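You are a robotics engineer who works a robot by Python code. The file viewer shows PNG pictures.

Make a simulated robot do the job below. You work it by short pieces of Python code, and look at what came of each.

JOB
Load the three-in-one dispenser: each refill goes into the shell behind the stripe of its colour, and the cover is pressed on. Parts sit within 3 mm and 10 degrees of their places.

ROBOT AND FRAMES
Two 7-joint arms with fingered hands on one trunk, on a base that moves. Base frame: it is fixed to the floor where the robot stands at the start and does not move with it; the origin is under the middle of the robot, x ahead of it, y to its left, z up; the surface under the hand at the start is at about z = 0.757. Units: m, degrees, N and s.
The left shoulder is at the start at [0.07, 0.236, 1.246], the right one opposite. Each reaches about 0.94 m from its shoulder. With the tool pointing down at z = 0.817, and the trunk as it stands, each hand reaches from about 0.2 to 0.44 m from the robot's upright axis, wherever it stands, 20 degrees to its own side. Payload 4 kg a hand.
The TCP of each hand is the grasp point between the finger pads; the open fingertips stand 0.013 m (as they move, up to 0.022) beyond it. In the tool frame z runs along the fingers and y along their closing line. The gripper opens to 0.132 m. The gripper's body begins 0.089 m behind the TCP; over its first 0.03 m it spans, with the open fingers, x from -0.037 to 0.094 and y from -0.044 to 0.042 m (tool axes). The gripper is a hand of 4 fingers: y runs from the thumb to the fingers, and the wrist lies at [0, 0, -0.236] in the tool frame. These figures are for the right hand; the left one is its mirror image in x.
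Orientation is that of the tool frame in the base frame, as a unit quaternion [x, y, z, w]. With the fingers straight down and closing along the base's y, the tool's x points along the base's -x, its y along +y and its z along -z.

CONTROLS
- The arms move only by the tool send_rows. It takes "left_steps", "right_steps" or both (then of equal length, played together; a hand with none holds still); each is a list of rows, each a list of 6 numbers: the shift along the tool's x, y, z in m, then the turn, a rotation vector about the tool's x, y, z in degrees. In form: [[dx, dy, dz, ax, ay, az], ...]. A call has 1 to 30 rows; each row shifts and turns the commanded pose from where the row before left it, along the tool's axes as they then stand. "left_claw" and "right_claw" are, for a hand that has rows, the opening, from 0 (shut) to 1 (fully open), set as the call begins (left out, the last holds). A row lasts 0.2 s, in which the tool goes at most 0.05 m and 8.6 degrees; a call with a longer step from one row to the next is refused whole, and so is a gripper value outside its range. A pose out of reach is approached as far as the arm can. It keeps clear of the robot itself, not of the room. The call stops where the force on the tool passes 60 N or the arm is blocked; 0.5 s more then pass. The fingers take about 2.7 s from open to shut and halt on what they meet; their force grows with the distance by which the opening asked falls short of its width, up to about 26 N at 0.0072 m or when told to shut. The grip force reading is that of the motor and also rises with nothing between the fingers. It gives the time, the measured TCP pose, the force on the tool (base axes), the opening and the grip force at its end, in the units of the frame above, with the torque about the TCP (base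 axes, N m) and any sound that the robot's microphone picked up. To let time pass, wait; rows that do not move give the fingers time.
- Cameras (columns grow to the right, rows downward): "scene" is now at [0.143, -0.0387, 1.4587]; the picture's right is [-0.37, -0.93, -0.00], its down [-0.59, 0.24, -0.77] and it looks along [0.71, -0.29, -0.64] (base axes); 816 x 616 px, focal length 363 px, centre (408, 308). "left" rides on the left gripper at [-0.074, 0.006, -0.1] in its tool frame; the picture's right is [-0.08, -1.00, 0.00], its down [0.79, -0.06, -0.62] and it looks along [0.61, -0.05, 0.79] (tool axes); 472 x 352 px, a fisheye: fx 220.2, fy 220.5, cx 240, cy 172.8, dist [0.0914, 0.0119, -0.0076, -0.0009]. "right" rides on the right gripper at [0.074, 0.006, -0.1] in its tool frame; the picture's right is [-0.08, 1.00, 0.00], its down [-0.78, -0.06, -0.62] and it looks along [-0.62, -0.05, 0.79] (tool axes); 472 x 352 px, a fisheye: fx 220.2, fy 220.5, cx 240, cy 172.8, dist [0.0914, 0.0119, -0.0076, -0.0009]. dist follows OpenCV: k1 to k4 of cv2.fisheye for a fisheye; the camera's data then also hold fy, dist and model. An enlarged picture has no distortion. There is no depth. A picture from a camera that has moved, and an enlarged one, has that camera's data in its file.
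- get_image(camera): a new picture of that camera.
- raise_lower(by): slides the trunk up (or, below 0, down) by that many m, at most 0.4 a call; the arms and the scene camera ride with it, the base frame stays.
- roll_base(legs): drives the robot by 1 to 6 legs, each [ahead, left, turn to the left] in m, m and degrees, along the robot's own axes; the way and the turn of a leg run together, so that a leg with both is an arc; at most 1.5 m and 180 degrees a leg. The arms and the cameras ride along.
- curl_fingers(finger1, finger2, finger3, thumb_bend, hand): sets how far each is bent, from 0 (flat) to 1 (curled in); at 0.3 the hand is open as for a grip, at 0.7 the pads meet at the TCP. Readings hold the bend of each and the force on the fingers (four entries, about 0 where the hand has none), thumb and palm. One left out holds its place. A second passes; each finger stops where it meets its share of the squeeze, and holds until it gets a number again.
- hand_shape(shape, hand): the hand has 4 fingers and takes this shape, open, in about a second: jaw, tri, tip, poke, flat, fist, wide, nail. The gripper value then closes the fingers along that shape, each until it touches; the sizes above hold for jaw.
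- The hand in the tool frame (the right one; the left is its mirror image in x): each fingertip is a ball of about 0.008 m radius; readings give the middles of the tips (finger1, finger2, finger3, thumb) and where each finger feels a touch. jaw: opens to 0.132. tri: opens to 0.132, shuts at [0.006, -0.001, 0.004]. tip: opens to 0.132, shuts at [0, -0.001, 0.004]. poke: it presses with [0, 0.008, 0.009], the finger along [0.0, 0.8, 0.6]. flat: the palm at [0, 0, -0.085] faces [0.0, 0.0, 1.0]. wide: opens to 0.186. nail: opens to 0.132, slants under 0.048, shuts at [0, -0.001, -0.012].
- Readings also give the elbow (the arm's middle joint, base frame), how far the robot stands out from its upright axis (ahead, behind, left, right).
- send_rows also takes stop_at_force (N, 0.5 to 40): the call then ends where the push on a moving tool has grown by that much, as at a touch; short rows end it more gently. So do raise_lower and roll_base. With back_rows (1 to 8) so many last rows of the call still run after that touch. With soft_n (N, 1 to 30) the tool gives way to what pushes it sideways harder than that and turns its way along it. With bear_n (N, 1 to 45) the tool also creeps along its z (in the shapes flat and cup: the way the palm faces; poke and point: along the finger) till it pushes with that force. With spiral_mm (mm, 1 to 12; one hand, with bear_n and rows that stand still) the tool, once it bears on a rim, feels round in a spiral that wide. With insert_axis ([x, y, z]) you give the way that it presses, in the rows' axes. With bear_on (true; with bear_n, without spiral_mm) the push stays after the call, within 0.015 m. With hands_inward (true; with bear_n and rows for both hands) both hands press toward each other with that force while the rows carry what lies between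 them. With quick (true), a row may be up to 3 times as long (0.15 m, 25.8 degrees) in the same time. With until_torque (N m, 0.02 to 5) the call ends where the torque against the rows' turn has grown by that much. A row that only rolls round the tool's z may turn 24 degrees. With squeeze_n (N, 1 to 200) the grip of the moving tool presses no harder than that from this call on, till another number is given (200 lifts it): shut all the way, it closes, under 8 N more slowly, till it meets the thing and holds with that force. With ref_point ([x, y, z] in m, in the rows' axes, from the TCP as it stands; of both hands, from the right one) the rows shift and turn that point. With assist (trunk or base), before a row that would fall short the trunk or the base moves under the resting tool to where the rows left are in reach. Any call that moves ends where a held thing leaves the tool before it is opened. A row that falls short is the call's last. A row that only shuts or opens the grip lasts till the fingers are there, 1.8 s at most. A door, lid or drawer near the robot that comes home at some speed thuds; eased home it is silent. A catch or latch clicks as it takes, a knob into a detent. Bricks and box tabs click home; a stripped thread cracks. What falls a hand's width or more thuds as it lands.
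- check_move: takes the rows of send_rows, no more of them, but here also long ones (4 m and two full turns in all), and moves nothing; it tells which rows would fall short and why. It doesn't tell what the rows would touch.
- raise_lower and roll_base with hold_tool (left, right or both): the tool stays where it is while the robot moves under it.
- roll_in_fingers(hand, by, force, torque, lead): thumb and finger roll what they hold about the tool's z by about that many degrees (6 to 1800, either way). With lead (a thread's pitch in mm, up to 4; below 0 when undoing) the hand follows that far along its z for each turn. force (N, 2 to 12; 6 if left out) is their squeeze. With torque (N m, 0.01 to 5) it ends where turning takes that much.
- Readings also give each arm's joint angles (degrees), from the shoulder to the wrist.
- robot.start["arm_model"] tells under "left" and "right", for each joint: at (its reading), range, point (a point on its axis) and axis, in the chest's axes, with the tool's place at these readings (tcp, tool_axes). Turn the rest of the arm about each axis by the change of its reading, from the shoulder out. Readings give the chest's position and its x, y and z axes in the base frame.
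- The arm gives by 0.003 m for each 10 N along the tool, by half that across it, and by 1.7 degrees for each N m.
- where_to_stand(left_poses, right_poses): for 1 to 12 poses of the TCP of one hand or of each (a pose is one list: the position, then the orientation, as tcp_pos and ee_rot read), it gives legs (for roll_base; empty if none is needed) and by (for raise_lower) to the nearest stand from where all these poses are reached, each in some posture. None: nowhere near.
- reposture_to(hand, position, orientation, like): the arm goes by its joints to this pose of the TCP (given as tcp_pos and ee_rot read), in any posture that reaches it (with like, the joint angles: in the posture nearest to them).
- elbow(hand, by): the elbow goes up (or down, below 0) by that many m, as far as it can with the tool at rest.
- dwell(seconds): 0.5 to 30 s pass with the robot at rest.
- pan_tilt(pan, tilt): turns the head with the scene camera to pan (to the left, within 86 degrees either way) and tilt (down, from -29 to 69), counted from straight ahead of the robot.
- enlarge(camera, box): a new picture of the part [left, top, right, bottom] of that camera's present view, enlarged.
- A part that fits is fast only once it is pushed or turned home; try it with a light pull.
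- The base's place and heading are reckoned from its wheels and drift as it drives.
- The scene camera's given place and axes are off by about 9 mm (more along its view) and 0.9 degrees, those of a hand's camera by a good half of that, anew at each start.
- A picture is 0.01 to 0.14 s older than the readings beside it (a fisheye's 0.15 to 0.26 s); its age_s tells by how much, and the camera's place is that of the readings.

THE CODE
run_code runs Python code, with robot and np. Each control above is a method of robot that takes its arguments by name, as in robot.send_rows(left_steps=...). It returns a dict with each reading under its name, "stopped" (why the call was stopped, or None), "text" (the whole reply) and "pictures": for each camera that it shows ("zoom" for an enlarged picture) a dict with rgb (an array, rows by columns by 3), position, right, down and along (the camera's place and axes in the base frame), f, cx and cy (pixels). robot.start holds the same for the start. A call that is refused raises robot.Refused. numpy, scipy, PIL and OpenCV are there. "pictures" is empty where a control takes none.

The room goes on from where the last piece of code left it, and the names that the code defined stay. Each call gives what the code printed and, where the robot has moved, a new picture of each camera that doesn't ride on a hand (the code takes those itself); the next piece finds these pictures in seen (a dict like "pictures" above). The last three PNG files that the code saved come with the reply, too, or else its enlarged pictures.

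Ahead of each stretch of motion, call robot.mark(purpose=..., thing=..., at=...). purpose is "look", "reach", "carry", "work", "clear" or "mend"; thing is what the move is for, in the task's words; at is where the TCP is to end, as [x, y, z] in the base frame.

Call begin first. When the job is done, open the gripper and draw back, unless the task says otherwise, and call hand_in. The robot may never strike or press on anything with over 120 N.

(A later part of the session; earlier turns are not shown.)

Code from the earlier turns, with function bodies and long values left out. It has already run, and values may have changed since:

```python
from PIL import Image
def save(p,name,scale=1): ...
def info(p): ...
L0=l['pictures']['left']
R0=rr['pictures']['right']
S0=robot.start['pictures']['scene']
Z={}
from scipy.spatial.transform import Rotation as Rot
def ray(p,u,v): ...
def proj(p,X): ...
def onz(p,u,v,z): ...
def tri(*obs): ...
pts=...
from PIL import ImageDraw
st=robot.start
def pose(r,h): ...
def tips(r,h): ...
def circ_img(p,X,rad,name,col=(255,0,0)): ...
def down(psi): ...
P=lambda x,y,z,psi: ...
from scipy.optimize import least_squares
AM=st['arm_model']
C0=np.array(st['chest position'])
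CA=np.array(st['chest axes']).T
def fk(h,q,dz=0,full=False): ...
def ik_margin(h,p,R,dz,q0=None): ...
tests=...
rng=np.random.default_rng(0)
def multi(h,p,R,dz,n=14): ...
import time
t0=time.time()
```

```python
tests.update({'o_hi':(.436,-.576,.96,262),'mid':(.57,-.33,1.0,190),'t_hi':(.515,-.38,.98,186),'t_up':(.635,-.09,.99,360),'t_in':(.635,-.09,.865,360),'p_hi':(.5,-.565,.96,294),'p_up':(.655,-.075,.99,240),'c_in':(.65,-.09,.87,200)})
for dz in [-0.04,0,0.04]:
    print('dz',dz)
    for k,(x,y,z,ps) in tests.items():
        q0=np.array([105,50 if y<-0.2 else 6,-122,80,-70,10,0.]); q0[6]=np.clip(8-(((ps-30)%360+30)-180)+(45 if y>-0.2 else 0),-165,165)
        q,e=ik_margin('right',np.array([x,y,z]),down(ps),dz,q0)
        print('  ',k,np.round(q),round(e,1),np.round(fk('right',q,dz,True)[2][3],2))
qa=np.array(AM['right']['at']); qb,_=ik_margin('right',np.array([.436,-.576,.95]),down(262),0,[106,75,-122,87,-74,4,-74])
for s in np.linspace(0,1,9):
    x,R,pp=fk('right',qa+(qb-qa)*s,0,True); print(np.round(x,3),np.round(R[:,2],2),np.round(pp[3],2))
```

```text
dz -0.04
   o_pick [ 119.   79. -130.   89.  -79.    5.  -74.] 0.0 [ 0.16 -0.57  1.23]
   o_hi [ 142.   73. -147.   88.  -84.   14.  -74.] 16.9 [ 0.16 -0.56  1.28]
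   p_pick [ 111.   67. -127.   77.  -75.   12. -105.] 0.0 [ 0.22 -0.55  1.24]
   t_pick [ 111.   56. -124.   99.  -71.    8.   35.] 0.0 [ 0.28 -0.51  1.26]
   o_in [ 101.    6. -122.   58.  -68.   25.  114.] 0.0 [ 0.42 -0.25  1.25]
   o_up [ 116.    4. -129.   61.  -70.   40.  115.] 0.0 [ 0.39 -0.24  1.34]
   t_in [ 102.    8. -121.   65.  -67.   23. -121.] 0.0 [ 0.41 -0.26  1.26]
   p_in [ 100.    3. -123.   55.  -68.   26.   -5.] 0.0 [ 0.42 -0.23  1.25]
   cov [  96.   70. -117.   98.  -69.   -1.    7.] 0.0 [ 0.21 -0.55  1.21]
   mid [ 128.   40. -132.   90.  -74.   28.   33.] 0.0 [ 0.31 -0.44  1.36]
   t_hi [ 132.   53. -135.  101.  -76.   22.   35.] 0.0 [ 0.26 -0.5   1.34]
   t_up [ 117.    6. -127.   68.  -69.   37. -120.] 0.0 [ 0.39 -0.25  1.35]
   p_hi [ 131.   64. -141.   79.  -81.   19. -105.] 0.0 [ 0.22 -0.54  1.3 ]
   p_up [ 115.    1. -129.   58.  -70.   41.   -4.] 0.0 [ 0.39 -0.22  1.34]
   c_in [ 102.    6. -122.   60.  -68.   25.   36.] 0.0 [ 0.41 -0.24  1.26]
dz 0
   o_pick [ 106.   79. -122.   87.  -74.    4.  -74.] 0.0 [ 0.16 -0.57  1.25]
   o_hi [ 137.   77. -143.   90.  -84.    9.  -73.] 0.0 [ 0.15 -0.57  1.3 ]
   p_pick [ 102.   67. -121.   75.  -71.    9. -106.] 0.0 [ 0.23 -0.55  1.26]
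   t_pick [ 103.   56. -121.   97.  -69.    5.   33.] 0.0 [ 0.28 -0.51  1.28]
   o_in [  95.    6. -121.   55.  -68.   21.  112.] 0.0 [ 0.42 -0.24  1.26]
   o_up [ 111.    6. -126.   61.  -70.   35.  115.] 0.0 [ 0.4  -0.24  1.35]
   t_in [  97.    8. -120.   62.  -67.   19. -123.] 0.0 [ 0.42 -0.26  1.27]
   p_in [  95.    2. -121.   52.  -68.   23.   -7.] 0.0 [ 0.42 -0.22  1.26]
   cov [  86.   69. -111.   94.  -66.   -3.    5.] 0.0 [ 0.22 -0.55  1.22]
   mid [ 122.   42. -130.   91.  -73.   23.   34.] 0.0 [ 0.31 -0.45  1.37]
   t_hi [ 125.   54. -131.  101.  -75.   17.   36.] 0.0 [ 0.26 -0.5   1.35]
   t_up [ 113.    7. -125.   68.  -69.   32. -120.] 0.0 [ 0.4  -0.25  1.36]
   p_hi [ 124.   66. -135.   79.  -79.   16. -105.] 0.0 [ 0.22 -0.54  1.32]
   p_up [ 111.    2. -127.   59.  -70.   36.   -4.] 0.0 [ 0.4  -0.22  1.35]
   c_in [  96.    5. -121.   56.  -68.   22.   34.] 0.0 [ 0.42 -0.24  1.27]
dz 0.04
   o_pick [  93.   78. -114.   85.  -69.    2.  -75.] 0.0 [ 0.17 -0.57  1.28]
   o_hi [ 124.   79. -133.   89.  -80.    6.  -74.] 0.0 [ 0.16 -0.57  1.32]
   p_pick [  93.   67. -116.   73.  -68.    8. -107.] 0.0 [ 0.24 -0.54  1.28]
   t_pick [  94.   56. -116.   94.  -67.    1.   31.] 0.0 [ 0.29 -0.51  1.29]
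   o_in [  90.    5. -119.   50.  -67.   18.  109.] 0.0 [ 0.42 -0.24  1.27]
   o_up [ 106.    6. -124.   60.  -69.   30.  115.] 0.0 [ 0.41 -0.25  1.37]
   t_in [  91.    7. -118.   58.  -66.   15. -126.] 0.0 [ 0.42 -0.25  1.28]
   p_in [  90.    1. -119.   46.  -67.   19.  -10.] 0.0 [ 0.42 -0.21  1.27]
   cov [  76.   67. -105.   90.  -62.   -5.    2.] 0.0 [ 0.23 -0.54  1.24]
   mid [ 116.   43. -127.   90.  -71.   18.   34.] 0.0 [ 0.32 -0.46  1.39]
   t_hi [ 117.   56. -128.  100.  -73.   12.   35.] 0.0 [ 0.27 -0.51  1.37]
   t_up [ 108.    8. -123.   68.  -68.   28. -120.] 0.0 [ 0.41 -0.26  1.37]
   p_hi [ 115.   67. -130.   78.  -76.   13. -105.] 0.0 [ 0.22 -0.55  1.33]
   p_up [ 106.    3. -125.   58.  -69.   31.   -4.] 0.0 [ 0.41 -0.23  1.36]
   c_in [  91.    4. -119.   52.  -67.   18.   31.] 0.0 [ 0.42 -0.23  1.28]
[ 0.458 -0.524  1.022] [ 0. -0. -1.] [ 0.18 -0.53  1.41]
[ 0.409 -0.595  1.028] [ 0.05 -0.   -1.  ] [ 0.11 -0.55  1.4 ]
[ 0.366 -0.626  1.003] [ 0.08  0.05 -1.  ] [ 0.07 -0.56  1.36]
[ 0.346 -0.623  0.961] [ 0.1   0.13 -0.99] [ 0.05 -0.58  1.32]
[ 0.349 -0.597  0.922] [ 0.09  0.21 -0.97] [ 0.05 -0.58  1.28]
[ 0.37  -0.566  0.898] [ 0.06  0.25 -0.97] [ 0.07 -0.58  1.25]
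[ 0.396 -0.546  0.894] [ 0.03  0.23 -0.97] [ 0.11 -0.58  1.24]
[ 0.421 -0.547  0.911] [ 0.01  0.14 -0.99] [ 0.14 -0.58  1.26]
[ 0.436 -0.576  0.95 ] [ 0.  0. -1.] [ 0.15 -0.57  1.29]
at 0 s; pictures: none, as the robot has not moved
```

```python
lib=r'''
import numpy as np, cv2
from scipy.spatial.transform import Rotation as Rot
from scipy.optimize import least_squares
from scipy.ndimage import map_coordinates, gaussian_filter
from PIL import Image, ImageDraw
def Rz(a):
    c,s=np.cos(np.radians(a)),np.sin(np.radians(a)); return np.array([[c,-s,0],[s,c,0],[0,0,1.]])
def rv(v): return cv2.Rodrigues(np.radians(np.array(v,float)))[0]
def camR(p):
    if '_R' not in p:
        M=np.array([p['right'],p['down'],p['along']],float).T; U,_,Vt=np.linalg.svd(M); p['_R']=U@Vt
    return p['_R']
def corr(p,V):
    "corrected camera; V in mm and degrees"
    R=camR(p); c=V['cam_'+p['cam']]; g=V.get('g_'+p['grp'],np.zeros(6))
    pos=np.array(p['position'])+R@c[:3]/1000+g[:3]/1000; R2=rv(g[3:])@R@rv(c[3:])
    q={k:p[k] for k in ('f','cx','cy','fy','dist','model') if k in p}
    q.update(position=pos,right=R2[:,0],down=R2[:,1],along=R2[:,2]); return q
def solve(V,free,resfn,prior,loss='soft_l1',nfev=40):
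    keys=list(free); sz=[len(V[k]) for k in keys]; x0=np.concatenate([V[k] for k in keys]).astype(float)
    def unpack(x):
        W=dict(V); i=0
        for k,n in zip(keys,sz): W[k]=x[i:i+n]; i+=n
        return W
    def f(x):
        W=unpack(x); r=resfn(W)
        if loss: r=np.sign(r)*np.sqrt(2*(np.sqrt(1+r*r)-1))
        return np.concatenate([r]+[(W[k]-prior[k][0])/prior[k][1] for k in keys if k in prior])
    def jac(x):
        f0=f(x); J=np.empty((len(f0),len(x)))
        for i in range(len(x)):
            y=x.copy(); y[i]+=1e-3; J[:,i]=(f(y)-f0)/1e-3
        return J
    s=least_squares(f,x0,jac=jac,max_nfev=nfev,x_scale='jac')
    W=unpack(s.x); sd=unpack(np.sqrt(np.diag(np.linalg.pinv(s.jac.T@s.jac))))
    return W,{k:sd[k] for k in keys}
'''
open('lib1.py','w').write(lib); exec(lib)
for k,p in Z.items(): p['cam']='scene' if k[0]=='s' else 'right'; p['grp']=k[0]+'0'
Z['S0']=dict(S0,cam='scene',grp='s0'); Z['L0']=dict(L0,cam='left',grp='l0'); Z['R0']=dict(R0,cam='right',grp='r0')
tr,tl=tips(st,'right'),tips(st,'left')
known=[('s_rh',184,574,tr[0]),('s_rh',133,523,tr[1]),('s_rh',84,476,tr[2]),('s_rh',488,398,tr[3]),('s_lh',161,578,tl[2]),('s_lh',686,329,tl[3])]
pts['t_top'].append(('L0',435.5,93)); pts['cap']=[('S0',418,414.5),('L0',328,101.5)]
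V={'cam_scene':np.zeros(6),'cam_right':np.zeros(6),'cam_left':np.zeros(6)}
PR={'cam_scene':(0,np.array([5,5,8,.55,.55,.55])),'cam_right':(0,np.array([3,3,4,.3,.3,.3])),'cam_left':(0,np.array([3,3,4,.3,.3,.3]))}
for k,v in pts.items(): V[k]=tri(*[(Z[a],u,w) for a,u,w in v])[0]*1000
def res(W):
    r=[];C={k:corr(Z[k],W) for k in Z}
    for k,v in pts.items():
        for a,u,w in v: r+=list((proj(C[a],W[k]/1000)[0]-[u,w])/2)
    for a,u,w,X in known: r+=list((proj(C[a],X)[0]-[u,w])/5)
    for k in ['o_bot','p_bot','t_apexb','t_farb']: r.append((W[k][2]-760)/3); r.append((W[k][2]-W['o_bot'][2])/0.5)
    for k in ['p_top','t_top']: r.append((W[k][2]-W['o_top'][2])/0.5)
    for a,b in [('o_bot','o_near'),('p_bot','p_near'),('t_farb','t_fart')]: r+=list((W[a][:2]-W[b][:2])/0.5)
    return np.array(r)
V1,sd=solve(V,list(V),res,PR)
for k in V1: print(k,np.round(V1[k],2),np.round(sd[k],2))
print(np.round(res(V1),1))
qb,_=ik_margin('right',np.array([.512,-.38,1.0]),down(186),0,[125,54,-131,101,-75,17,36]); print(qb)
for s in np.linspace(0,1,9):
    x,R,pp=fk('right',qa+(qb-qa)*s,0,True); print(np.round(x,3),np.round(R[:,2],2),np.round(pp[3],2))
```

```text
cam_scene [ -2.68  -7.03 -15.23   0.69  -0.21   0.88] [2.82 2.6  2.33 0.24 0.25 0.14]
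cam_right [-0.61 -6.03  6.54  0.26  0.05  0.07] [1.74 1.31 1.63 0.22 0.22 0.17]
cam_left [ 2.45 -2.04 -4.69  0.15  0.22 -0.08] [2.58 2.76 3.37 0.29 0.28 0.29]
o_top [ 432.92 -570.37  878.56] [1.35 1.78 1.47]
p_top [ 500.08 -561.35  878.61] [1.51 1.82 1.51]
t_top [ 524.49 -381.65  878.48] [1.49 1.31 1.46]
shell [665.28 -81.24 836.38] [2.41 1.65 2.16]
shell_c [666.01 -81.05 830.63] [2.43 1.66 2.18]
o_far [ 452.19 -571.9   850.08] [1.48 1.92 1.97]
o_near [ 412.98 -567.08  850.97] [1.37 1.77 1.68]
o_bot [ 412.89 -567.14  761.21] [1.43 1.76 1.49]
p_far [ 517.68 -553.52  851.42] [1.66 1.86 1.99]
p_near [ 481.07 -567.33  851.1 ] [1.5  1.8  1.67]
p_bot [ 481.   -567.37  761.14] [1.53 1.81 1.54]
t_apexb [ 511.66 -381.97  761.32] [1.62 1.47 1.53]
t_farb [ 524.42 -400.19  761.23] [1.59 1.46 1.53]
t_fart [ 524.43 -399.65  853.32] [1.57 1.4  1.7 ]
cap [ 483.19 -182.97  923.82] [3.06 3.55 6.28]
[ 0.2  0.3  0.1  0.4 -0.1  0.2 -0.2  0.1  0.3 -0.   0.3  0.   0.6 -2.4  0.1  0.2 -0.   0.7 -0.  -0.   0.  -0.  -0.  -0.  -0.  -0.   0.4  0.2  0.1
  0.2  0.1 -0.1  0.3  0.2 -0.  -0.1 -0.  -0.1 -0.1 -0.2 -0.1 -0.4 -0.  -0.2  0.2 -0.1 -0.3  0.4 -0.6  0.1 -0.9 -0.1  0.4 -0.8  0.1 -1.3 -0.9 -3.9
 -0.7  0.5  0.6  0.  -0.  -0.3 -0.1  0.3 -0.1  0.6  0.3  0.  -0.4 -0.6  0.6 -0.3  0.4  0.   0.4 -0.1  0.4  0.2  0.4  0.   0.1 -0.2 -0.2 -0.1 -0.1
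 -0.1 -0.  -1.1]
[ 128.5689   53.9648 -133.1071  101.7682  -75.4593   18.9743   35.8841]
[ 0.458 -0.524  1.022] [ 0. -0. -1.] [ 0.18 -0.53  1.41]
[ 0.411 -0.567  1.008] [ 0.05  0.08 -1.  ] [ 0.11 -0.55  1.38]
[ 0.386 -0.559  0.967] [ 0.09  0.21 -0.97] [ 0.08 -0.57  1.33]
[ 0.39  -0.511  0.925] [ 0.1   0.35 -0.93] [ 0.08 -0.58  1.27]
[ 0.414 -0.444  0.901] [ 0.06  0.45 -0.89] [ 0.11 -0.58  1.23]
[ 0.442 -0.38   0.899] [ 0.    0.47 -0.88] [ 0.16 -0.57  1.22]
[ 0.468 -0.34   0.915] [-0.05  0.4  -0.91] [ 0.21 -0.55  1.24]
[ 0.491 -0.339  0.946] [-0.05  0.24 -0.97] [ 0.25 -0.53  1.29]
[ 0.512 -0.38   1.   ] [ 0.  0. -1.] [ 0.26 -0.5   1.37]
at 0 s; pictures: none, as the robot has not moved
```

```python
V=V1
robot.mark(purpose="reach",thing="teal refill",at=[0.524,-0.382,0.868])
r=robot.hand_shape(shape="tip",hand="right")
print(r['right_fingertips'],r['right_bend'],r['right_tcp_pos'])
qb,e=ik_margin('right',np.array([.522,-.382,1.02]),down(185),0,[125,54,-131,101,-75,17,36]); print(qb,e)
try:
    r=robot.reposture_to(hand="right",position=[.522,-.382,1.02],orientation=down(185).as_quat().tolist(),like=[float(x) for x in qb])
    print(r['text'])
except robot.Refused as ex: print('refused',ex)
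```

```text
[[0.0232, 0.1015, -0.0106], [0.0003, 0.0744, 0.0052], [-0.0225, 0.1014, -0.0107], [-0.0003, -0.0751, 0.0033]] [0.04, 0.3, 0.04, 0.27] [0.4617, -0.5256, 1.0217]
[ 130.8657   51.7451 -134.4595   99.0604  -75.9811   21.9859   35.4284] 0.0011247370179423236
time_s: 8.0
left_tcp_pos: [0.479, -0.0744, 1.0649]
left_ee_rot: [-0.001, 1.0, 0.001, -0.001]
left_force: [0.0, -0.1, 0.1]
left_wrist_torque: [0.0, -0.03, -0.06]
left_gripper_width: 0.1318
left_finger_force: 0.1
left_shape: jaw
left_bend: [0.3, 0.3, 0.3, 0.3]
left_finger forces: [0.0, 0.1, 0.1, 0.0, 0.0, 0.0]
left_fingertips: [[-0.0226, 0.0747, 0.0049], [0.0002, 0.0738, 0.0052], [0.0233, 0.0738, 0.0046], [0.0006, -0.0755, 0.0038]]
left_joint angles: [128.7, -3.1, -114.8, 92.0, -61.4, 37.7, -83.9]
left_elbow: [0.349, 0.188, 1.4507]
right_tcp_pos: [0.5221, -0.3818, 1.0196]
right_ee_rot: [-0.044, 0.999, 0.0, 0.0]
right_force: [0.4, 0.3, -0.6]
right_wrist_torque: [0.01, -0.01, 0.0]
right_gripper_width: 0.1317
right_finger_force: 0.0
right_shape: tip
right_bend: [0.02, 0.3, 0.02, 0.3]
right_finger forces: [0.0, 0.1, 0.1, 0.1, 0.0, 0.1]
right_fingertips: [[0.0234, 0.1023, -0.0124], [0.0003, 0.0744, 0.0052], [-0.0232, 0.1011, -0.0124], [-0.0003, -0.0751, 0.0033]]
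right_joint angles: [132.5, 51.6, -136.1, 100.5, -75.0, 22.3, 36.4]
right_elbow: [0.2561, -0.497, 1.3846]
trunk travel left (down, up): [-0.725, 0.215]
robot x, y, heading: [0.001, -0.0001, -0.3]
stands out: [0.58, 0.288, 0.297, 0.581]
chest position: [0.0047, -0.0022, 1.244]
chest axes: [[1.0, 0.0, -0.0035], [0.0, 1.0, 0.0017], [0.0035, -0.0017, 1.0]]
head pan, tilt: [-21.9, 39.6]
at 8 s; pictures: scene
```

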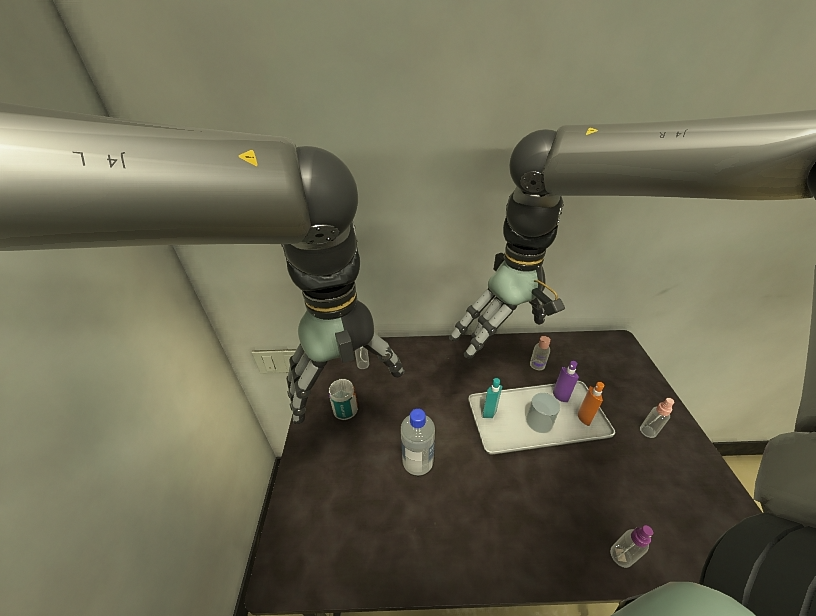

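```python
RD={'0':st,'1':r}
def shot(name,cam,grp,box=None):
    if box is None: p=robot.get_image(camera=cam)['pictures'][cam]
    else: p=robot.enlarge(camera=cam,box=[int(round(b)) for b in box])['pictures']['zoom']
    p=dict(p,cam=cam,grp=cam[0]+grp); Z[name]=p; return p
def shot_at(name,cam,grp,X,w):
    full=Z[cam[0].upper()+grp]; u,v=proj(corr(full,V),X)[0]; H,W=full['rgb'].shape[:2]
    h=w*(616/816 if cam=='scene' else 1)
    l=min(max(u-w/2,0),W-w); t=min(max(v-h/2,0),H-h)
    return shot(name,cam,grp,[l,t,l+w,t+h])
p=shot('R1','right','1'); info(p); shot('S1','scene','1')
shot_at('r1_t','right','1',[.52,-.382,.83],80)
shot_at('r1_op','right','1',[.465,-.565,.83],110)
shot_at('r1_s','right','1',[.665,-.08,.80],70)
shot_at('r1_c','right','1',[.46,-.465,.79],80)
shot_at('s1_rh','scene','1',[.52,-.37,1.03],130)
save(Z['R1'],'a.png',2)
def mont(names,fn):
    ims=[Z[n]['rgb'].astype(np.uint8) for n in names]; h=max(i.shape[0] for i in ims)
    Image.fromarray(np.hstack([np.pad(i,((0,h-i.shape[0]),(0,0),(0,0))) for i in ims])).save(fn)
mont(['r1_t','r1_op'],'b.png'); mont(['r1_s','r1_c'],'c.png')
```

```text
{'position': [0.4479, -0.3823, 1.12], 'right': [-0.0103, 0.9999, 0.0009], 'down': [0.787, 0.0076, 0.6169], 'along': [0.6169, 0.0072, -0.7871], 'f': 220.2, 'cx': 240.0, 'cy': 172.8, 'fy': 220.5, 'dist': [0.0914, 0.0119, -0.0076, -0.0009], 'model': 'fisheye', 'age_s': 0.178, 'cam': 'right', 'grp': 'r1'}
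at 8 s; pictures: a.png, b.png, c.png
```

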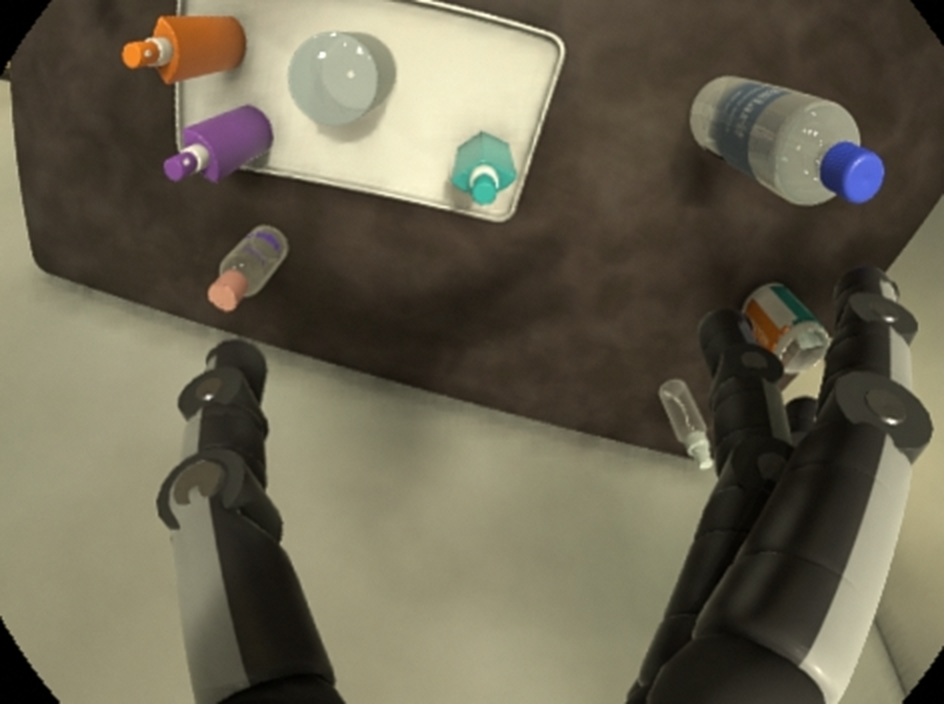

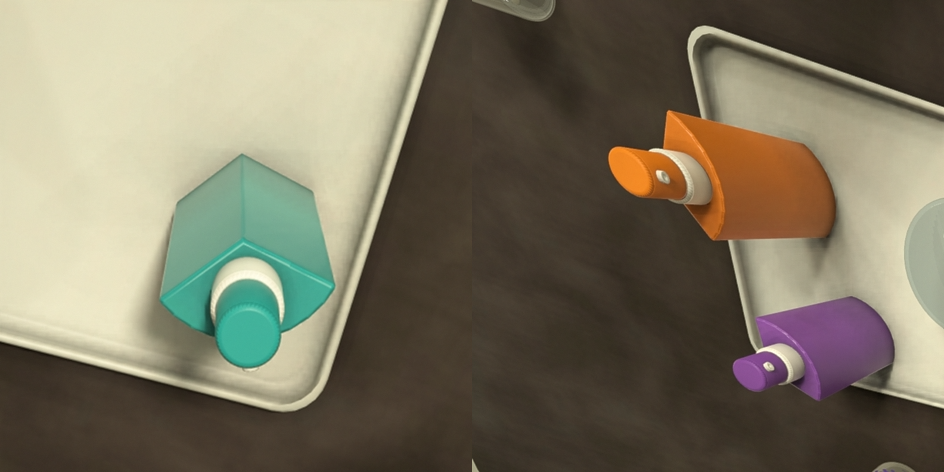

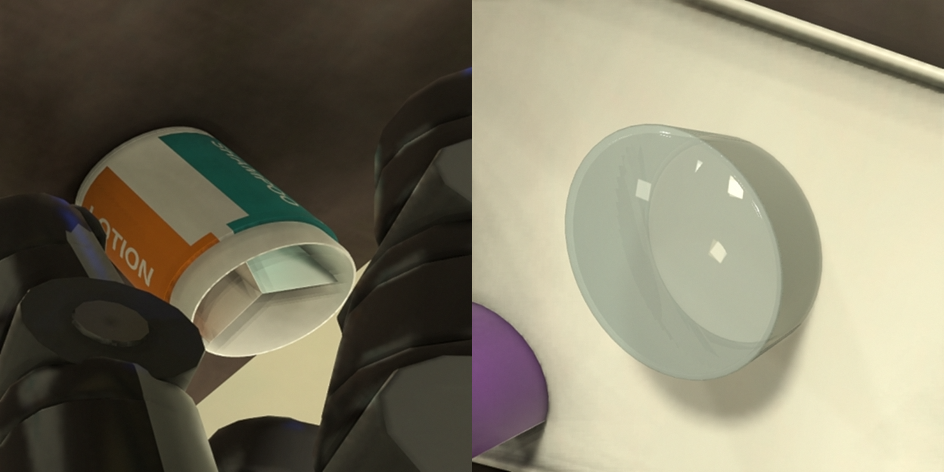

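```python
lib2=r'''
def seg(A,B,n,lo=.12,hi=.88):
    t=np.linspace(lo,hi,n)[:,None]; A=np.array(A,float);B=np.array(B,float)
    return A+(B-A)*t,np.tile((B-A)/np.linalg.norm(B-A),(n,1))
def circ(c,r,z,a0,a1,n):
    a=np.linspace(a0,a1,n); return np.c_[c[0]+r*np.cos(a),c[1]+r*np.sin(a),np.full(n,z)],np.c_[-np.sin(a),np.cos(a),np.zeros(n)]
def sil(c,r,z0,z1,cl,n):
    d=cl[:2]-np.array(c); b=np.arctan2(d[1],d[0]); h=np.arccos(min(1,r/np.hypot(*d)))
    return [seg([c[0]+r*np.cos(b+s*h),c[1]+r*np.sin(b+s*h),z0],[c[0]+r*np.cos(b+s*h),c[1]+r*np.sin(b+s*h),z1],n) for s in(1,-1)]
def rs_arc(s):
    a,cx,cy,xo=s[:4]; sag=xo-cx; R=(cy*cy+sag*sag)/(2*sag); return xo-R,R,np.arcsin(cy/R) 
def refill_curves(s,cl):
    a,cx,cy,xo,Hb,rc,Hc,rh,Ht=s; x0,R,ha=rs_arc(s); E={}
    for nm,z in(('b',0),('t',Hb)):
        E[nm+'1']=seg([-a,0,z],[cx,cy,z],7);E[nm+'2']=seg([-a,0,z],[cx,-cy,z],7);E[nm+'a']=circ((x0,0),R,z,-ha*.92,ha*.92,14)
    E['va']=seg([-a,0,0],[-a,0,Hb],8);E['v1']=seg([cx,cy,0],[cx,cy,Hb],10);E['v2']=seg([cx,-cy,0],[cx,-cy,Hb],10)
    E['s1'],E['s2']=sil((x0,0),R,0,Hb,cl,10)
    b=np.arctan2(cl[1],cl[0])
    E['cb']=circ((0,0),rc,Hb,b-1.2,b+1.2,8); E['c1'],E['c2']=sil((0,0),rc,Hb,Hc,cl,3)
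    E['hb']=circ((0,0),rh,Hc,b-1.2,b+1.2,8); E['h1'],E['h2']=sil((0,0),rh,Hc,Ht,cl,4)
    E['ht']=circ((0,0),rh-.3,Ht,b+1.7,b+2*np.pi-1.7,10)
    return E
def refill_in(s,X,m=0.):
    a,cx,cy,xo,Hb,rc,Hc,rh,Ht=s; x0,R,ha=rs_arc(s); x,y,z=X[...,0],X[...,1],X[...,2]
    L=np.hypot(cx+a,cy); r=np.hypot(x,y)
    body=(z>m)&(z<Hb-m)&(np.hypot(x-x0,y)<R-m)&((x+a)*cy/L-np.abs(y)*(cx+a)/L>m)
    return body|((z>=Hb-m)&(z<Hc-m)&(r<rc-m))|((z>=Hc-m)&(z<Ht-m)&(r<rh-m))
def shell_curves(s,cl):
    Rr,Hr,Rb,Hs,Hd=s; E={}; b=np.arctan2(cl[1],cl[0])
    E['rim']=circ((0,0),Rr,Hr,b+1.5,b+2*np.pi-1.5,26)
    E['rimf']=circ((0,0),Rr-.3,Hr,b-1.3,b+1.3,16)
    E['s1'],E['s2']=sil((0,0),Rb,3,Hs-8,cl,10)
    E['bot']=circ((0,0),Rb-.3,0.5,b-1.2,b+1.2,12)
    for i in range(3):
        a=np.radians(60+120*i); E['d%d'%i]=seg([0,0,Hd],[(Rr-1)*np.cos(a),(Rr-1)*np.sin(a),Hd],8,.1,.85)
    return E
def shell_in(s,X,m=0.):
    Rr,Hr,Rb,Hs,Hd=s; r=np.hypot(X[...,0],X[...,1]); z=X[...,2]
    return (z>m)&(((z<Hs-m)&(r<Rb-m))|((z<Hd-1.5)&(r<Rr-m))|((z<Hr-m)&(r<Rr+.3)&(r>Rr-1.5)&(z<Hr-1)))
def cover_curves(s,cl):
    R,H=s; E={}; b=np.arctan2(cl[1],cl[0])
    E['top']=circ((0,0),R-.2,H,b+1.6,b+2*np.pi-1.6,20); E['s1'],E['s2']=sil((0,0),R,0,H,cl,8); E['bot']=circ((0,0),R,0,b-1.4,b+1.4,20)
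    return E
KIND={'refill':(refill_curves,refill_in,'rs'),'shell':(shell_curves,shell_in,'ss'),'cover':(cover_curves,lambda s,X,m=0:np.zeros(X.shape[:-1],bool),'cs')}
OBJ={}   # name -> (kind, function W -> (pos mm, R))
def standing(key,zkey): return lambda W:(np.array([W[key][0],W[key][1],W[zkey][0]]),Rz(W[key][2]))
def free6(key): return lambda W:(W[key][:3],rv([W[key][3],W[key][4],0])@Rz(W[key][5]))
def curves(o,W,c):
    kind,pf=OBJ[o]; t,R=pf(W); cl=R.T@(c['position']*1000-t)
    E=KIND[kind][0](W[KIND[kind][2]],cl); names=sum([[k]*len(E[k][0]) for k in E],[])
    Pl=np.vstack([E[k][0] for k in E]); Tl=np.vstack([E[k][1] for k in E])
    return Pl@R.T+t,Tl@R.T,np.array(names),Pl
def visible(o,W,c,occ):
    Pw,T,names,Pl=curves(o,W,c); d=c['position']*1000-Pw; d/=np.linalg.norm(d,axis=1)[:,None]
    S=Pw[:,None]+d[:,None]*np.arange(1.0,160,.6)[None,:,None]; ok=np.ones(len(Pw),bool)
    for q in set([o]+list(occ)):
        kind,pf=OBJ[q]; t,R=pf(W); ok&=~KIND[kind][1](W[KIND[kind][2]],(S-t)@R,.15 if q==o else -.7).any(1)
    if OBJ[o][0]=='refill':
        x0,R,ha=rs_arc(W['rs']); m=np.isin(names,['s1','s2']); ok&=~m|(np.abs(np.arctan2(Pl[:,1],Pl[:,0]-x0))<ha)
    return ok
ASSOC={}; MASK={}
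def associate(pn,o,W,rad,occ=(),skip=(),thr=3.0):
    p=Z[pn]; c=corr(p,W); Pw,T,names,_=curves(o,W,c); ok=visible(o,W,c,occ)&~np.isin(names,list(skip))
    uv=proj(c,Pw/1000); tt=proj(c,(Pw+T*.5)/1000)-uv; tt/=np.linalg.norm(tt,axis=1)[:,None]; nn=np.c_[-tt[:,1],tt[:,0]]
    if '_sm' not in p: p['_sm']=gaussian_filter(p['rgb'].astype(float),(.8,.8,0))
    im=p['_sm']; H,Wd=im.shape[:2]; ok&=(uv[:,0]>6)&(uv[:,0]<Wd-6)&(uv[:,1]>6)&(uv[:,1]<H-6)
    for poly in MASK.get(pn,[]): ok&=np.array([cv2.pointPolygonTest(np.array(poly,np.float32),(float(a),float(b)),False)<0 for a,b in uv])
    sc=c['f']/((Pw/1000-c['position'])@c['along']).mean()/1000; rp=max(2.,rad*sc); s=np.arange(-rp,rp+.01,.25); idx=[];M=[]
    for i in np.where(ok)[0]:
        G=uv[i]+s[:,None,None]*nn[i]+np.array([-2,-1,0,1,2])[None,:,None]*tt[i]-.5
        pr=np.stack([map_coordinates(im[...,ch],[G[...,1],G[...,0]],order=1,mode='nearest').mean(1) for ch in range(3)],1)
        g=np.linalg.norm(np.gradient(gaussian_filter(pr,(2,0),mode='nearest'),.25,axis=0),axis=1)
        j=np.argmax(g*np.exp(-.5*(s/rp)**2))
        while 0<j<len(s)-1 and max(g[j-1],g[j+1])>g[j]: j+=1 if g[j+1]>g[j-1] else -1
        if g[j]>thr and 0<j<len(s)-1: idx.append(i);M.append(uv[i]+s[j]*nn[i])
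    ASSOC[pn,o]=(np.array(idx,int),np.array(M).reshape(-1,2),nn[idx],sc); return len(idx)
def edge_res(W,keys,sig=.2):
    r=[];C={}
    for pn,o in keys:
        if pn not in C: C[pn]=corr(Z[pn],W)
        idx,M,nn,sc=ASSOC[pn,o]
        if len(idx): r.append(((proj(C[pn],curves(o,W,C[pn])[0][idx]/1000)-M)*nn).sum(1)/np.hypot(sig*sc,.4))
    return np.concatenate(r)
def overlay(pn,objs,W,occ=(),scale=1,crop=None):
    p=Z[pn]; im=Image.fromarray(p['rgb'].astype(np.uint8)); c=corr(p,W); o0=np.zeros(2)
    if crop: im=im.crop(crop); o0=np.array(crop[:2])
    im=im.resize((int(im.width*scale),int(im.height*scale)),Image.BICUBIC); d=ImageDraw.Draw(im)
    for o in objs:
        Pw=curves(o,W,c)[0]; ok=visible(o,W,c,list(occ)+list(objs))
        for u,v in (proj(c,Pw[ok]/1000)-o0)*scale: d.ellipse([u-1.2,v-1.2,u+1.2,v+1.2],fill=(255,0,0))
    return np.array(im)
def hs(ims,fn):
    h=max(i.shape[0] for i in ims); Image.fromarray(np.hstack([np.pad(i.astype(np.uint8),((0,h-i.shape[0]),(0,0),(0,0))) for i in ims])).save(fn)
'''
open('lib2.py','w').write(lib2); exec(lib2)
V={k:V1[k] for k in ['cam_scene','cam_right','cam_left']}
V.update(rs=np.array([12.5,0.5,20.,11.5,90,8.7,101,7,117.3]),ss=np.array([26.,79.5,27.5,68,73.5]),cs=np.array([28.,52]),ztray=np.array([761.2]),ztab=np.array([757.]),
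 T=np.array([524.5,-381.6,4.]),O=np.array([432.9,-570.4,83.]),Pu=np.array([500,-561.3,111.]),SH=np.array([665.3,-81.2,180.]),CV=np.array([462,-465,0.]))
for k in ['T','O','Pu']: OBJ[k]=('refill',standing(k,'ztray'))
OBJ['SH']=('shell',standing('SH','ztab')); OBJ['CV']=('cover',standing('CV','ztray'))
hs([overlay('r1_t',['T'],V),overlay('r1_op',['O','Pu'],V),overlay('r1_c',['CV'],V)],'a.png')
hs([overlay('s_s',['SH'],V),overlay('r1_s',['SH'],V)],'b.png')
hs([overlay('s_t',['T','CV'],V),overlay('r_op',['O','Pu'],V)],'c.png')
```

```text
at 8 s; pictures: a.png, b.png, c.png
```

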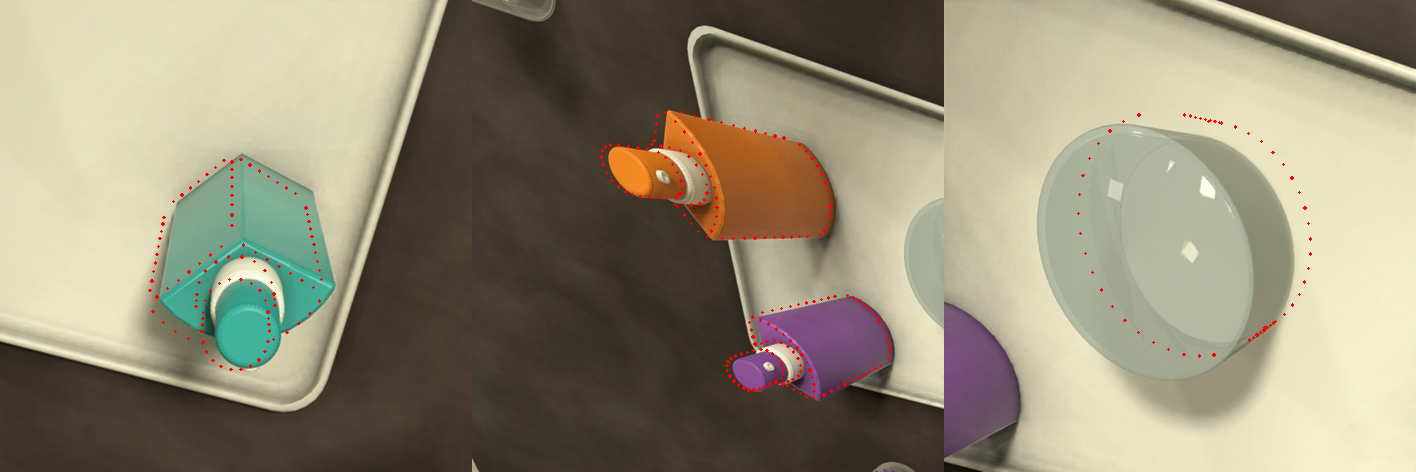

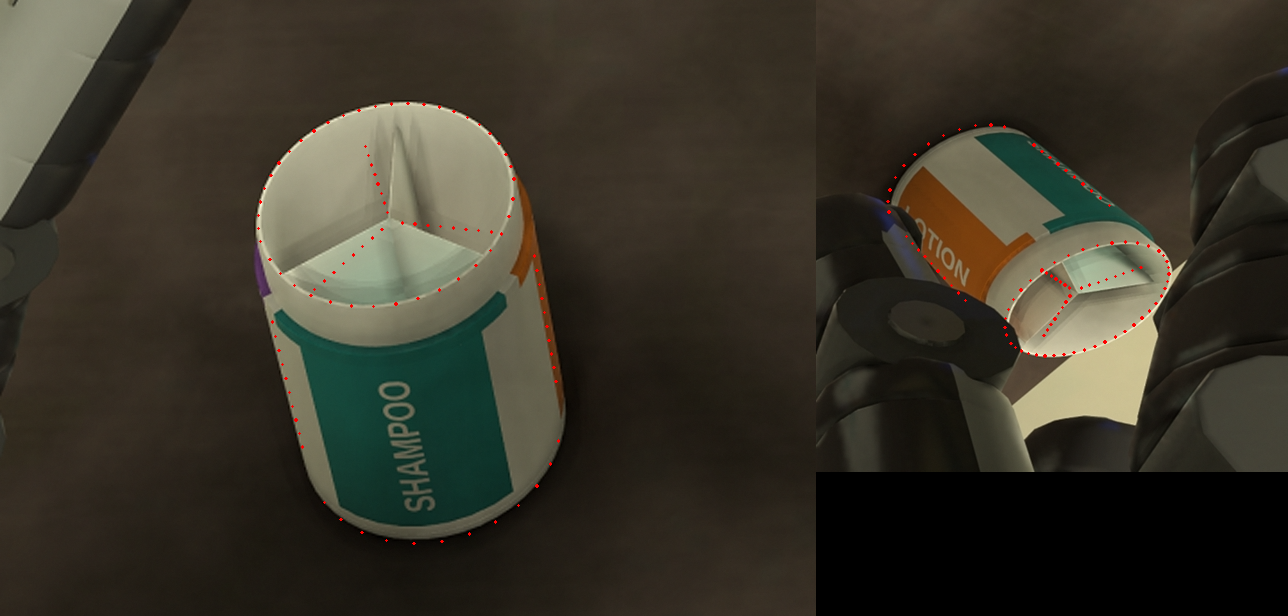

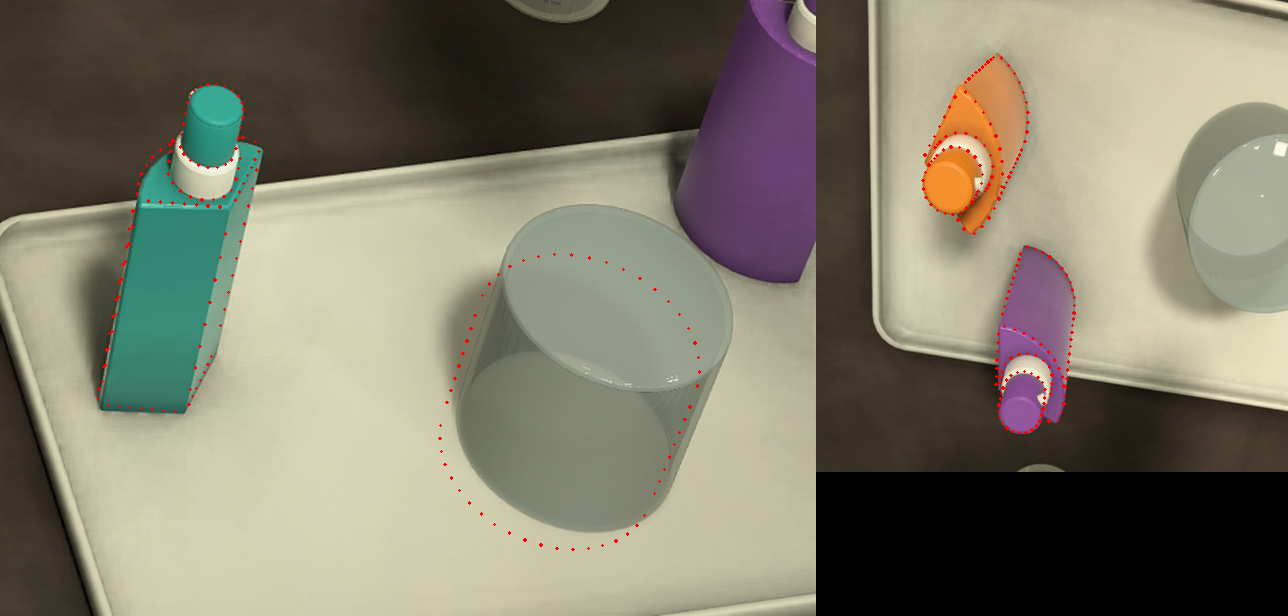

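```python
V['SH'][2]=162; V['CV']=np.array([466.,-470,0]); V['cs']=np.array([27.5,62.])
gp=(0,np.array([.6,.6,.6,.08,.08,.08]))
for g in ['r0','r1','s0','s1']: V['g_'+g]=np.zeros(6); PR['g_'+g]=gp
V['g_r1'][1]=-1.5
PR['ztab']=(757,1.5); PR['ztray']=(760,3); PR['rs']=(V['rs'].copy(),3.); PR['ss']=(V['ss'].copy(),3.); PR['CV']=(V['CV'].copy(),10.)
MASK['r_t']=[[(270,310),(300,255),(472,240),(472,472),(230,472),(235,420),(285,390)]]
MASK['r1_s']=[[(0,185),(85,195),(130,270),(205,330),(215,472),(0,472)]]
MASK['r_s']=[]
PAIRS=[('s_op','O',()),('s_op','Pu',()),('s_t','T',()),('s_t','CV',()),('s_s','SH',()),('r_op','O',()),('r_op','Pu',()),('r_t','T',()),('r_s','SH',()),('r1_t','T',()),('r1_op','O',()),('r1_op','Pu',()),('r1_s','SH',()),('r1_c','CV',())]
KNOWN=list(known)
def allres(keys):
    def f(W):
        r=[edge_res(W,keys)]
        for a,u,w,X in KNOWN: r.append((proj(corr(Z[a],W),X)[0]-[u,w])/4)
        return np.concatenate(r)
    return f
def fit(pairs,free,rads,full=True,skip=()):
    global V
    keys=[(a,b) for a,b,_ in pairs]
    for rad in rads:
        for a,b,occ in pairs: associate(a,b,V,rad,occ,skip)
        V,sd=solve(V,free,allres(keys) if full else (lambda W:edge_res(W,keys)),PR,nfev=12)
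    for k in free: print(k,np.round(V[k],2),np.round(sd[k],2))
    print([(k,len(ASSOC[k][0]),round(float(np.median(np.abs(edge_res(V,[k])))),2)) for k in keys if len(ASSOC[k][0])])
FREE=['cam_scene','cam_right','rs','ss','cs','ztray','ztab','T','O','Pu','SH','CV','g_r0','g_r1']
t0=time.time(); fit(PAIRS,FREE,[2.5,1.5,1,.7]); print(time.time()-t0)
hs([overlay('r1_t',['T'],V),overlay('r1_op',['O','Pu'],V),overlay('r1_c',['CV'],V)],'a.png')
hs([overlay('s_s',['SH'],V),overlay('r1_s',['SH'],V)],'b.png')
hs([overlay('s_t',['T','CV'],V),overlay('s_op',['O','Pu'],V)],'c.png')
```

```text
cam_scene [-12.17 -13.19  -7.49   0.52   0.85   1.95] [1.05 0.9  1.58 0.04 0.09 0.08]
cam_right [ 1.06 -7.48  7.65  0.22 -1.08  1.34] [1.04 0.79 1.16 0.06 0.09 0.11]
rs [ 12.01   0.06  19.95  10.92  90.12   7.83 102.67   6.8  118.97] [0.06 0.04 0.05 0.05 0.22 0.03 0.26 0.03 0.29]
ss [25.92 77.54 28.5  68.02 72.43] [0.07 0.2  0.08 3.   0.19]
cs [27.95 65.97] [0.07 0.26]
ztray [760.4] [1.23]
ztab [756.47] [1.23]
T [ 524.81 -382.49    2.64] [1.02 0.91 0.16]
O [ 429.03 -567.56   81.56] [0.95 1.17 0.19]
Pu [ 496.04 -560.51  108.99] [1.   1.16 0.22]
SH [676.75 -87.66 161.8 ] [1.41 0.97 0.21]
CV [ 464.15 -471.78    0.  ] [ 0.95  1.01 10.  ]
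g_r0 [-1.67  2.19 -0.6   0.03 -0.02 -0.02] [0.45 0.46 0.43 0.06 0.06 0.06]
g_r1 [ 1.76 -1.97  0.33 -0.07  0.05 -0.1 ] [0.45 0.45 0.43 0.06 0.06 0.06]
[(('s_op', 'O'), 107, 0.64), (('s_op', 'Pu'), 97, 0.5), (('s_t', 'T'), 117, 0.38), (('s_t', 'CV'), 56, 0.96), (('s_s', 'SH'), 98, 0.36), (('r_op', 'O'), 94, 0.35), (('r_op', 'Pu'), 94, 0.38), (('r_t', 'T'), 97, 0.72), (('r_s', 'SH'), 96, 0.47), (('r1_t', 'T'), 106, 0.6), (('r1_op', 'O'), 96, 0.45), (('r1_op', 'Pu'), 96, 0.46), (('r1_s', 'SH'), 79, 0.3), (('r1_c', 'CV'), 54, 1.61)]
41.226561546325684
at 8 s; pictures: a.png, b.png, c.png
```

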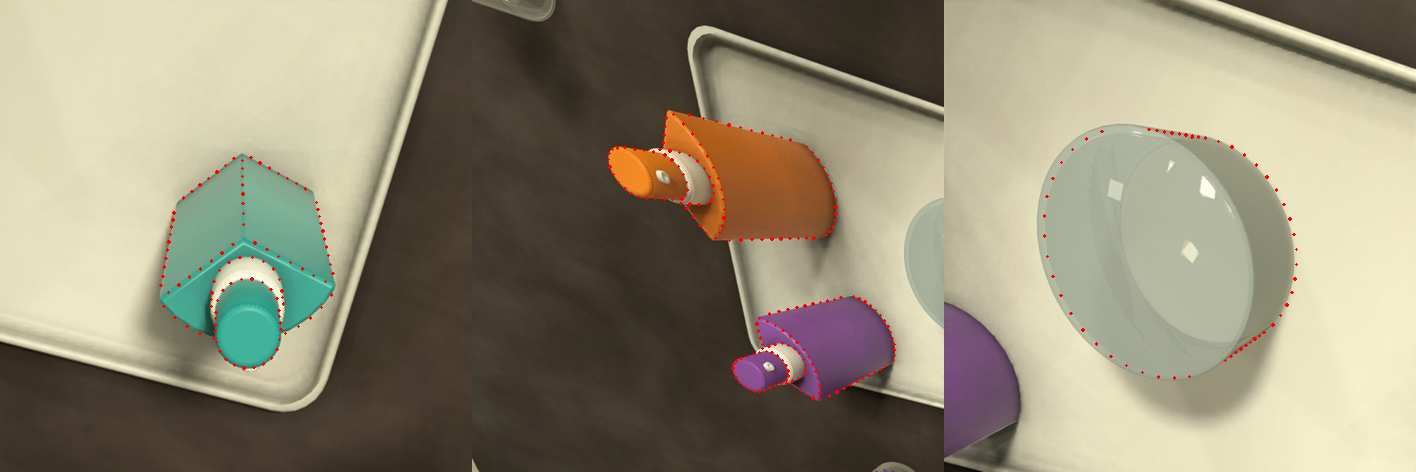

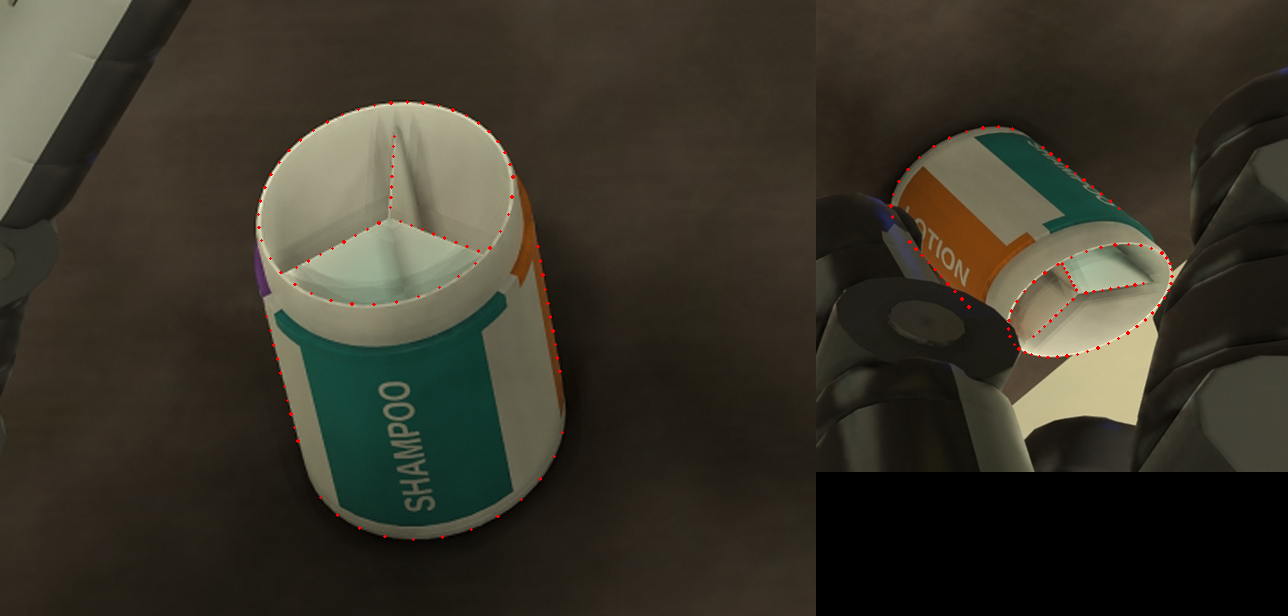

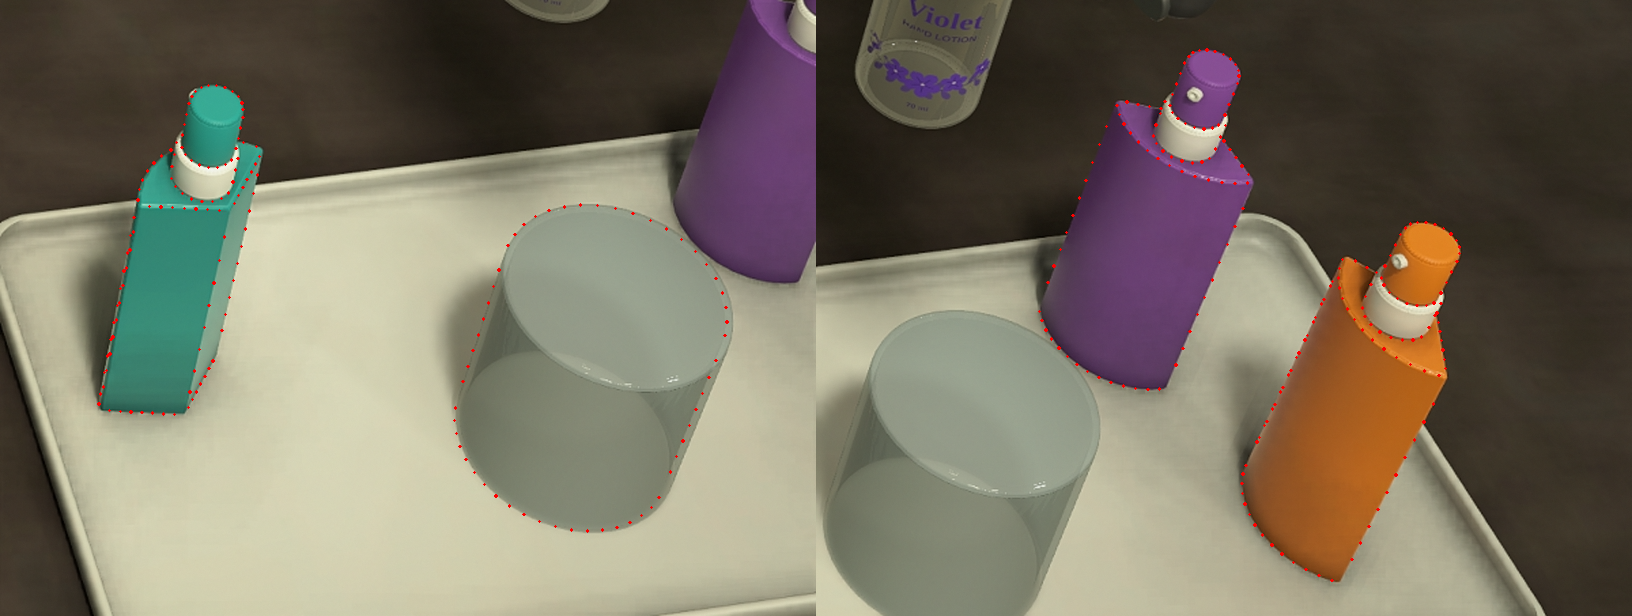

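```python
lib3=r'''
from scipy.spatial.transform import Slerp
from scipy.interpolate import PchipInterpolator
def rows_from(p0,R0,poses):
    out=[];p,R=np.array(p0,float),R0
    for q,S in poses:
        out.append([float(x) for x in np.r_[R.inv().apply(q-p),(R.inv()*S).as_rotvec(degrees=True)]]); p,R=np.array(q,float),S
    return out
def ease(n):
    t=np.arange(1,n+1)/n
    return .45*t+.55*(t*t*(3-2*t))
def line(h,p1,R1,n):
    p0,R0=CMD[h]; w=(R1*R0.inv()).as_rotvec()
    return [(p0+(np.array(p1)-p0)*s,Rot.from_rotvec(w*s)*R0) for s in ease(n)]
def show(r,h='right'):
    print('t',r['time_s'],'stopped',r['stopped'])
    for k in ['tcp_pos','ee_rot','force','wrist_torque','gripper_width','finger_force','finger forces','fingertips','joint angles','elbow']: print(' ',h,k,r[h+'_'+k])
    print('  chest',r['chest position'],[l for l in r['text'].split('\n') if ':' not in l or 'sound' in l.lower() or 'mean' in l.lower()])
def go(right=None,left=None,check=False,**kw):
    a={}
    if right: a['right_steps']=rows_from(*CMD['right'],right)
    if left: a['left_steps']=rows_from(*CMD['left'],left)
    for k,v in a.items():
        v=np.array(v); print(k,len(v),'max step',round(np.linalg.norm(v[:,:3],axis=1).max(),4),round(np.linalg.norm(v[:,3:],axis=1).max(),2))
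    if check: return robot.check_move(**a)
    r=robot.send_rows(**a,**kw)
    for h,ps in(('right',right),('left',left)):
        if ps: CMD[h]=(np.array(ps[-1][0]),ps[-1][1]) if not r['stopped'] else pose(r,h)
    return r
'''
open('lib3.py','w').write(lib3); exec(lib3)
CMD={'right':(np.array([.522,-.382,1.02]),down(185)),'left':pose(r,'left')}
ql,e=ik_margin('left',np.array([.43,.06,1.065]),down(180),0); print(np.round(ql),e,fk('left',ql,0,True)[2][3])
rp=line('right',[.5245,-.3825,.912],down(183),9); lp=line('left',[.43,.06,1.065],CMD['left'][1],9)
print(go(rp,lp,check=True)['text'])
```

```text
[ 132.   19. -115.  118.  -63.   31.  -83.] 7.076594561905683e-05 [0.3287 0.3237 1.4618]
right_steps 9 max step 0.0153 0.28
left_steps 9 max step 0.0202 0.0
every row is in reach
left fingertips at the last pose, as now bent (base frame): [[0.452, 0.135, 1.059], [0.429, 0.135, 1.059], [0.406, 0.135, 1.059], [0.429, -0.015, 1.06]]
right fingertips at the last pose, as now bent (base frame): [[0.496, -0.282, 0.924], [0.52, -0.309, 0.907], [0.542, -0.279, 0.924], [0.528, -0.458, 0.908]]
at 8 s; pictures: scene
```

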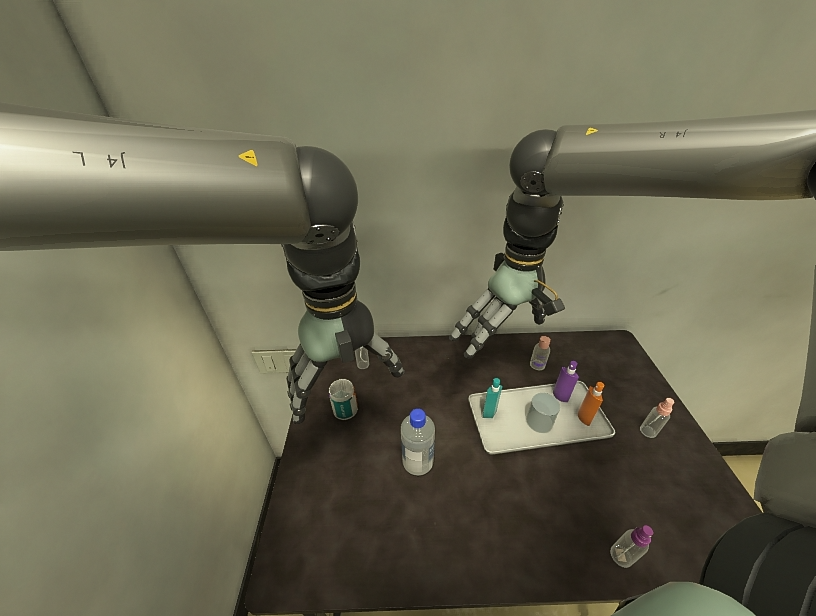

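```python
p=shot('s1_w','scene','1',[180,430,330,616])
for x,y,z in [(.43,.06,1.065),(.44,.03,1.065),(.40,.03,1.065),(.46,.03,1.10),(.36,.03,1.065)]:
    ql,e=ik_margin('left',np.array([x,y,z]),down(180),0); print(x,y,z,np.round(ql),round(e,2),fk('left',ql,0,True)[2][3])
print(ik_margin('left',np.array([.479,-.0745,1.065]),down(180),0))
```

```text
0.43 0.06 1.065 [ 132.   19. -115.  118.  -63.   31.  -83.] 0.0 [0.3287 0.3237 1.4618]
0.44 0.03 1.065 [ 131.   14. -114.  113.  -62.   32.  -82.] 0.0 [0.3371 0.294  1.4616]
0.4 0.03 1.065 [ 133.   16. -111.  120.  -61.   31.  -75.] 0.0 [0.33   0.3022 1.4679]
0.46 0.03 1.1 [ 135.   13. -116.  107.  -63.   38.  -87.] 0.0 [0.3234 0.2876 1.479 ]
0.36 0.03 1.065 [ 133.   17. -108.  127.  -61.   30.  -68.] 0.0 [0.3251 0.3072 1.4719]
(array([ 127.862 ,   -3.3348, -114.1911,   90.7109,  -62.7283,   37.4649,  -84.9816]), np.float64(0.00024423001613967907))
at 8 s; pictures: 030_zoom.png
```

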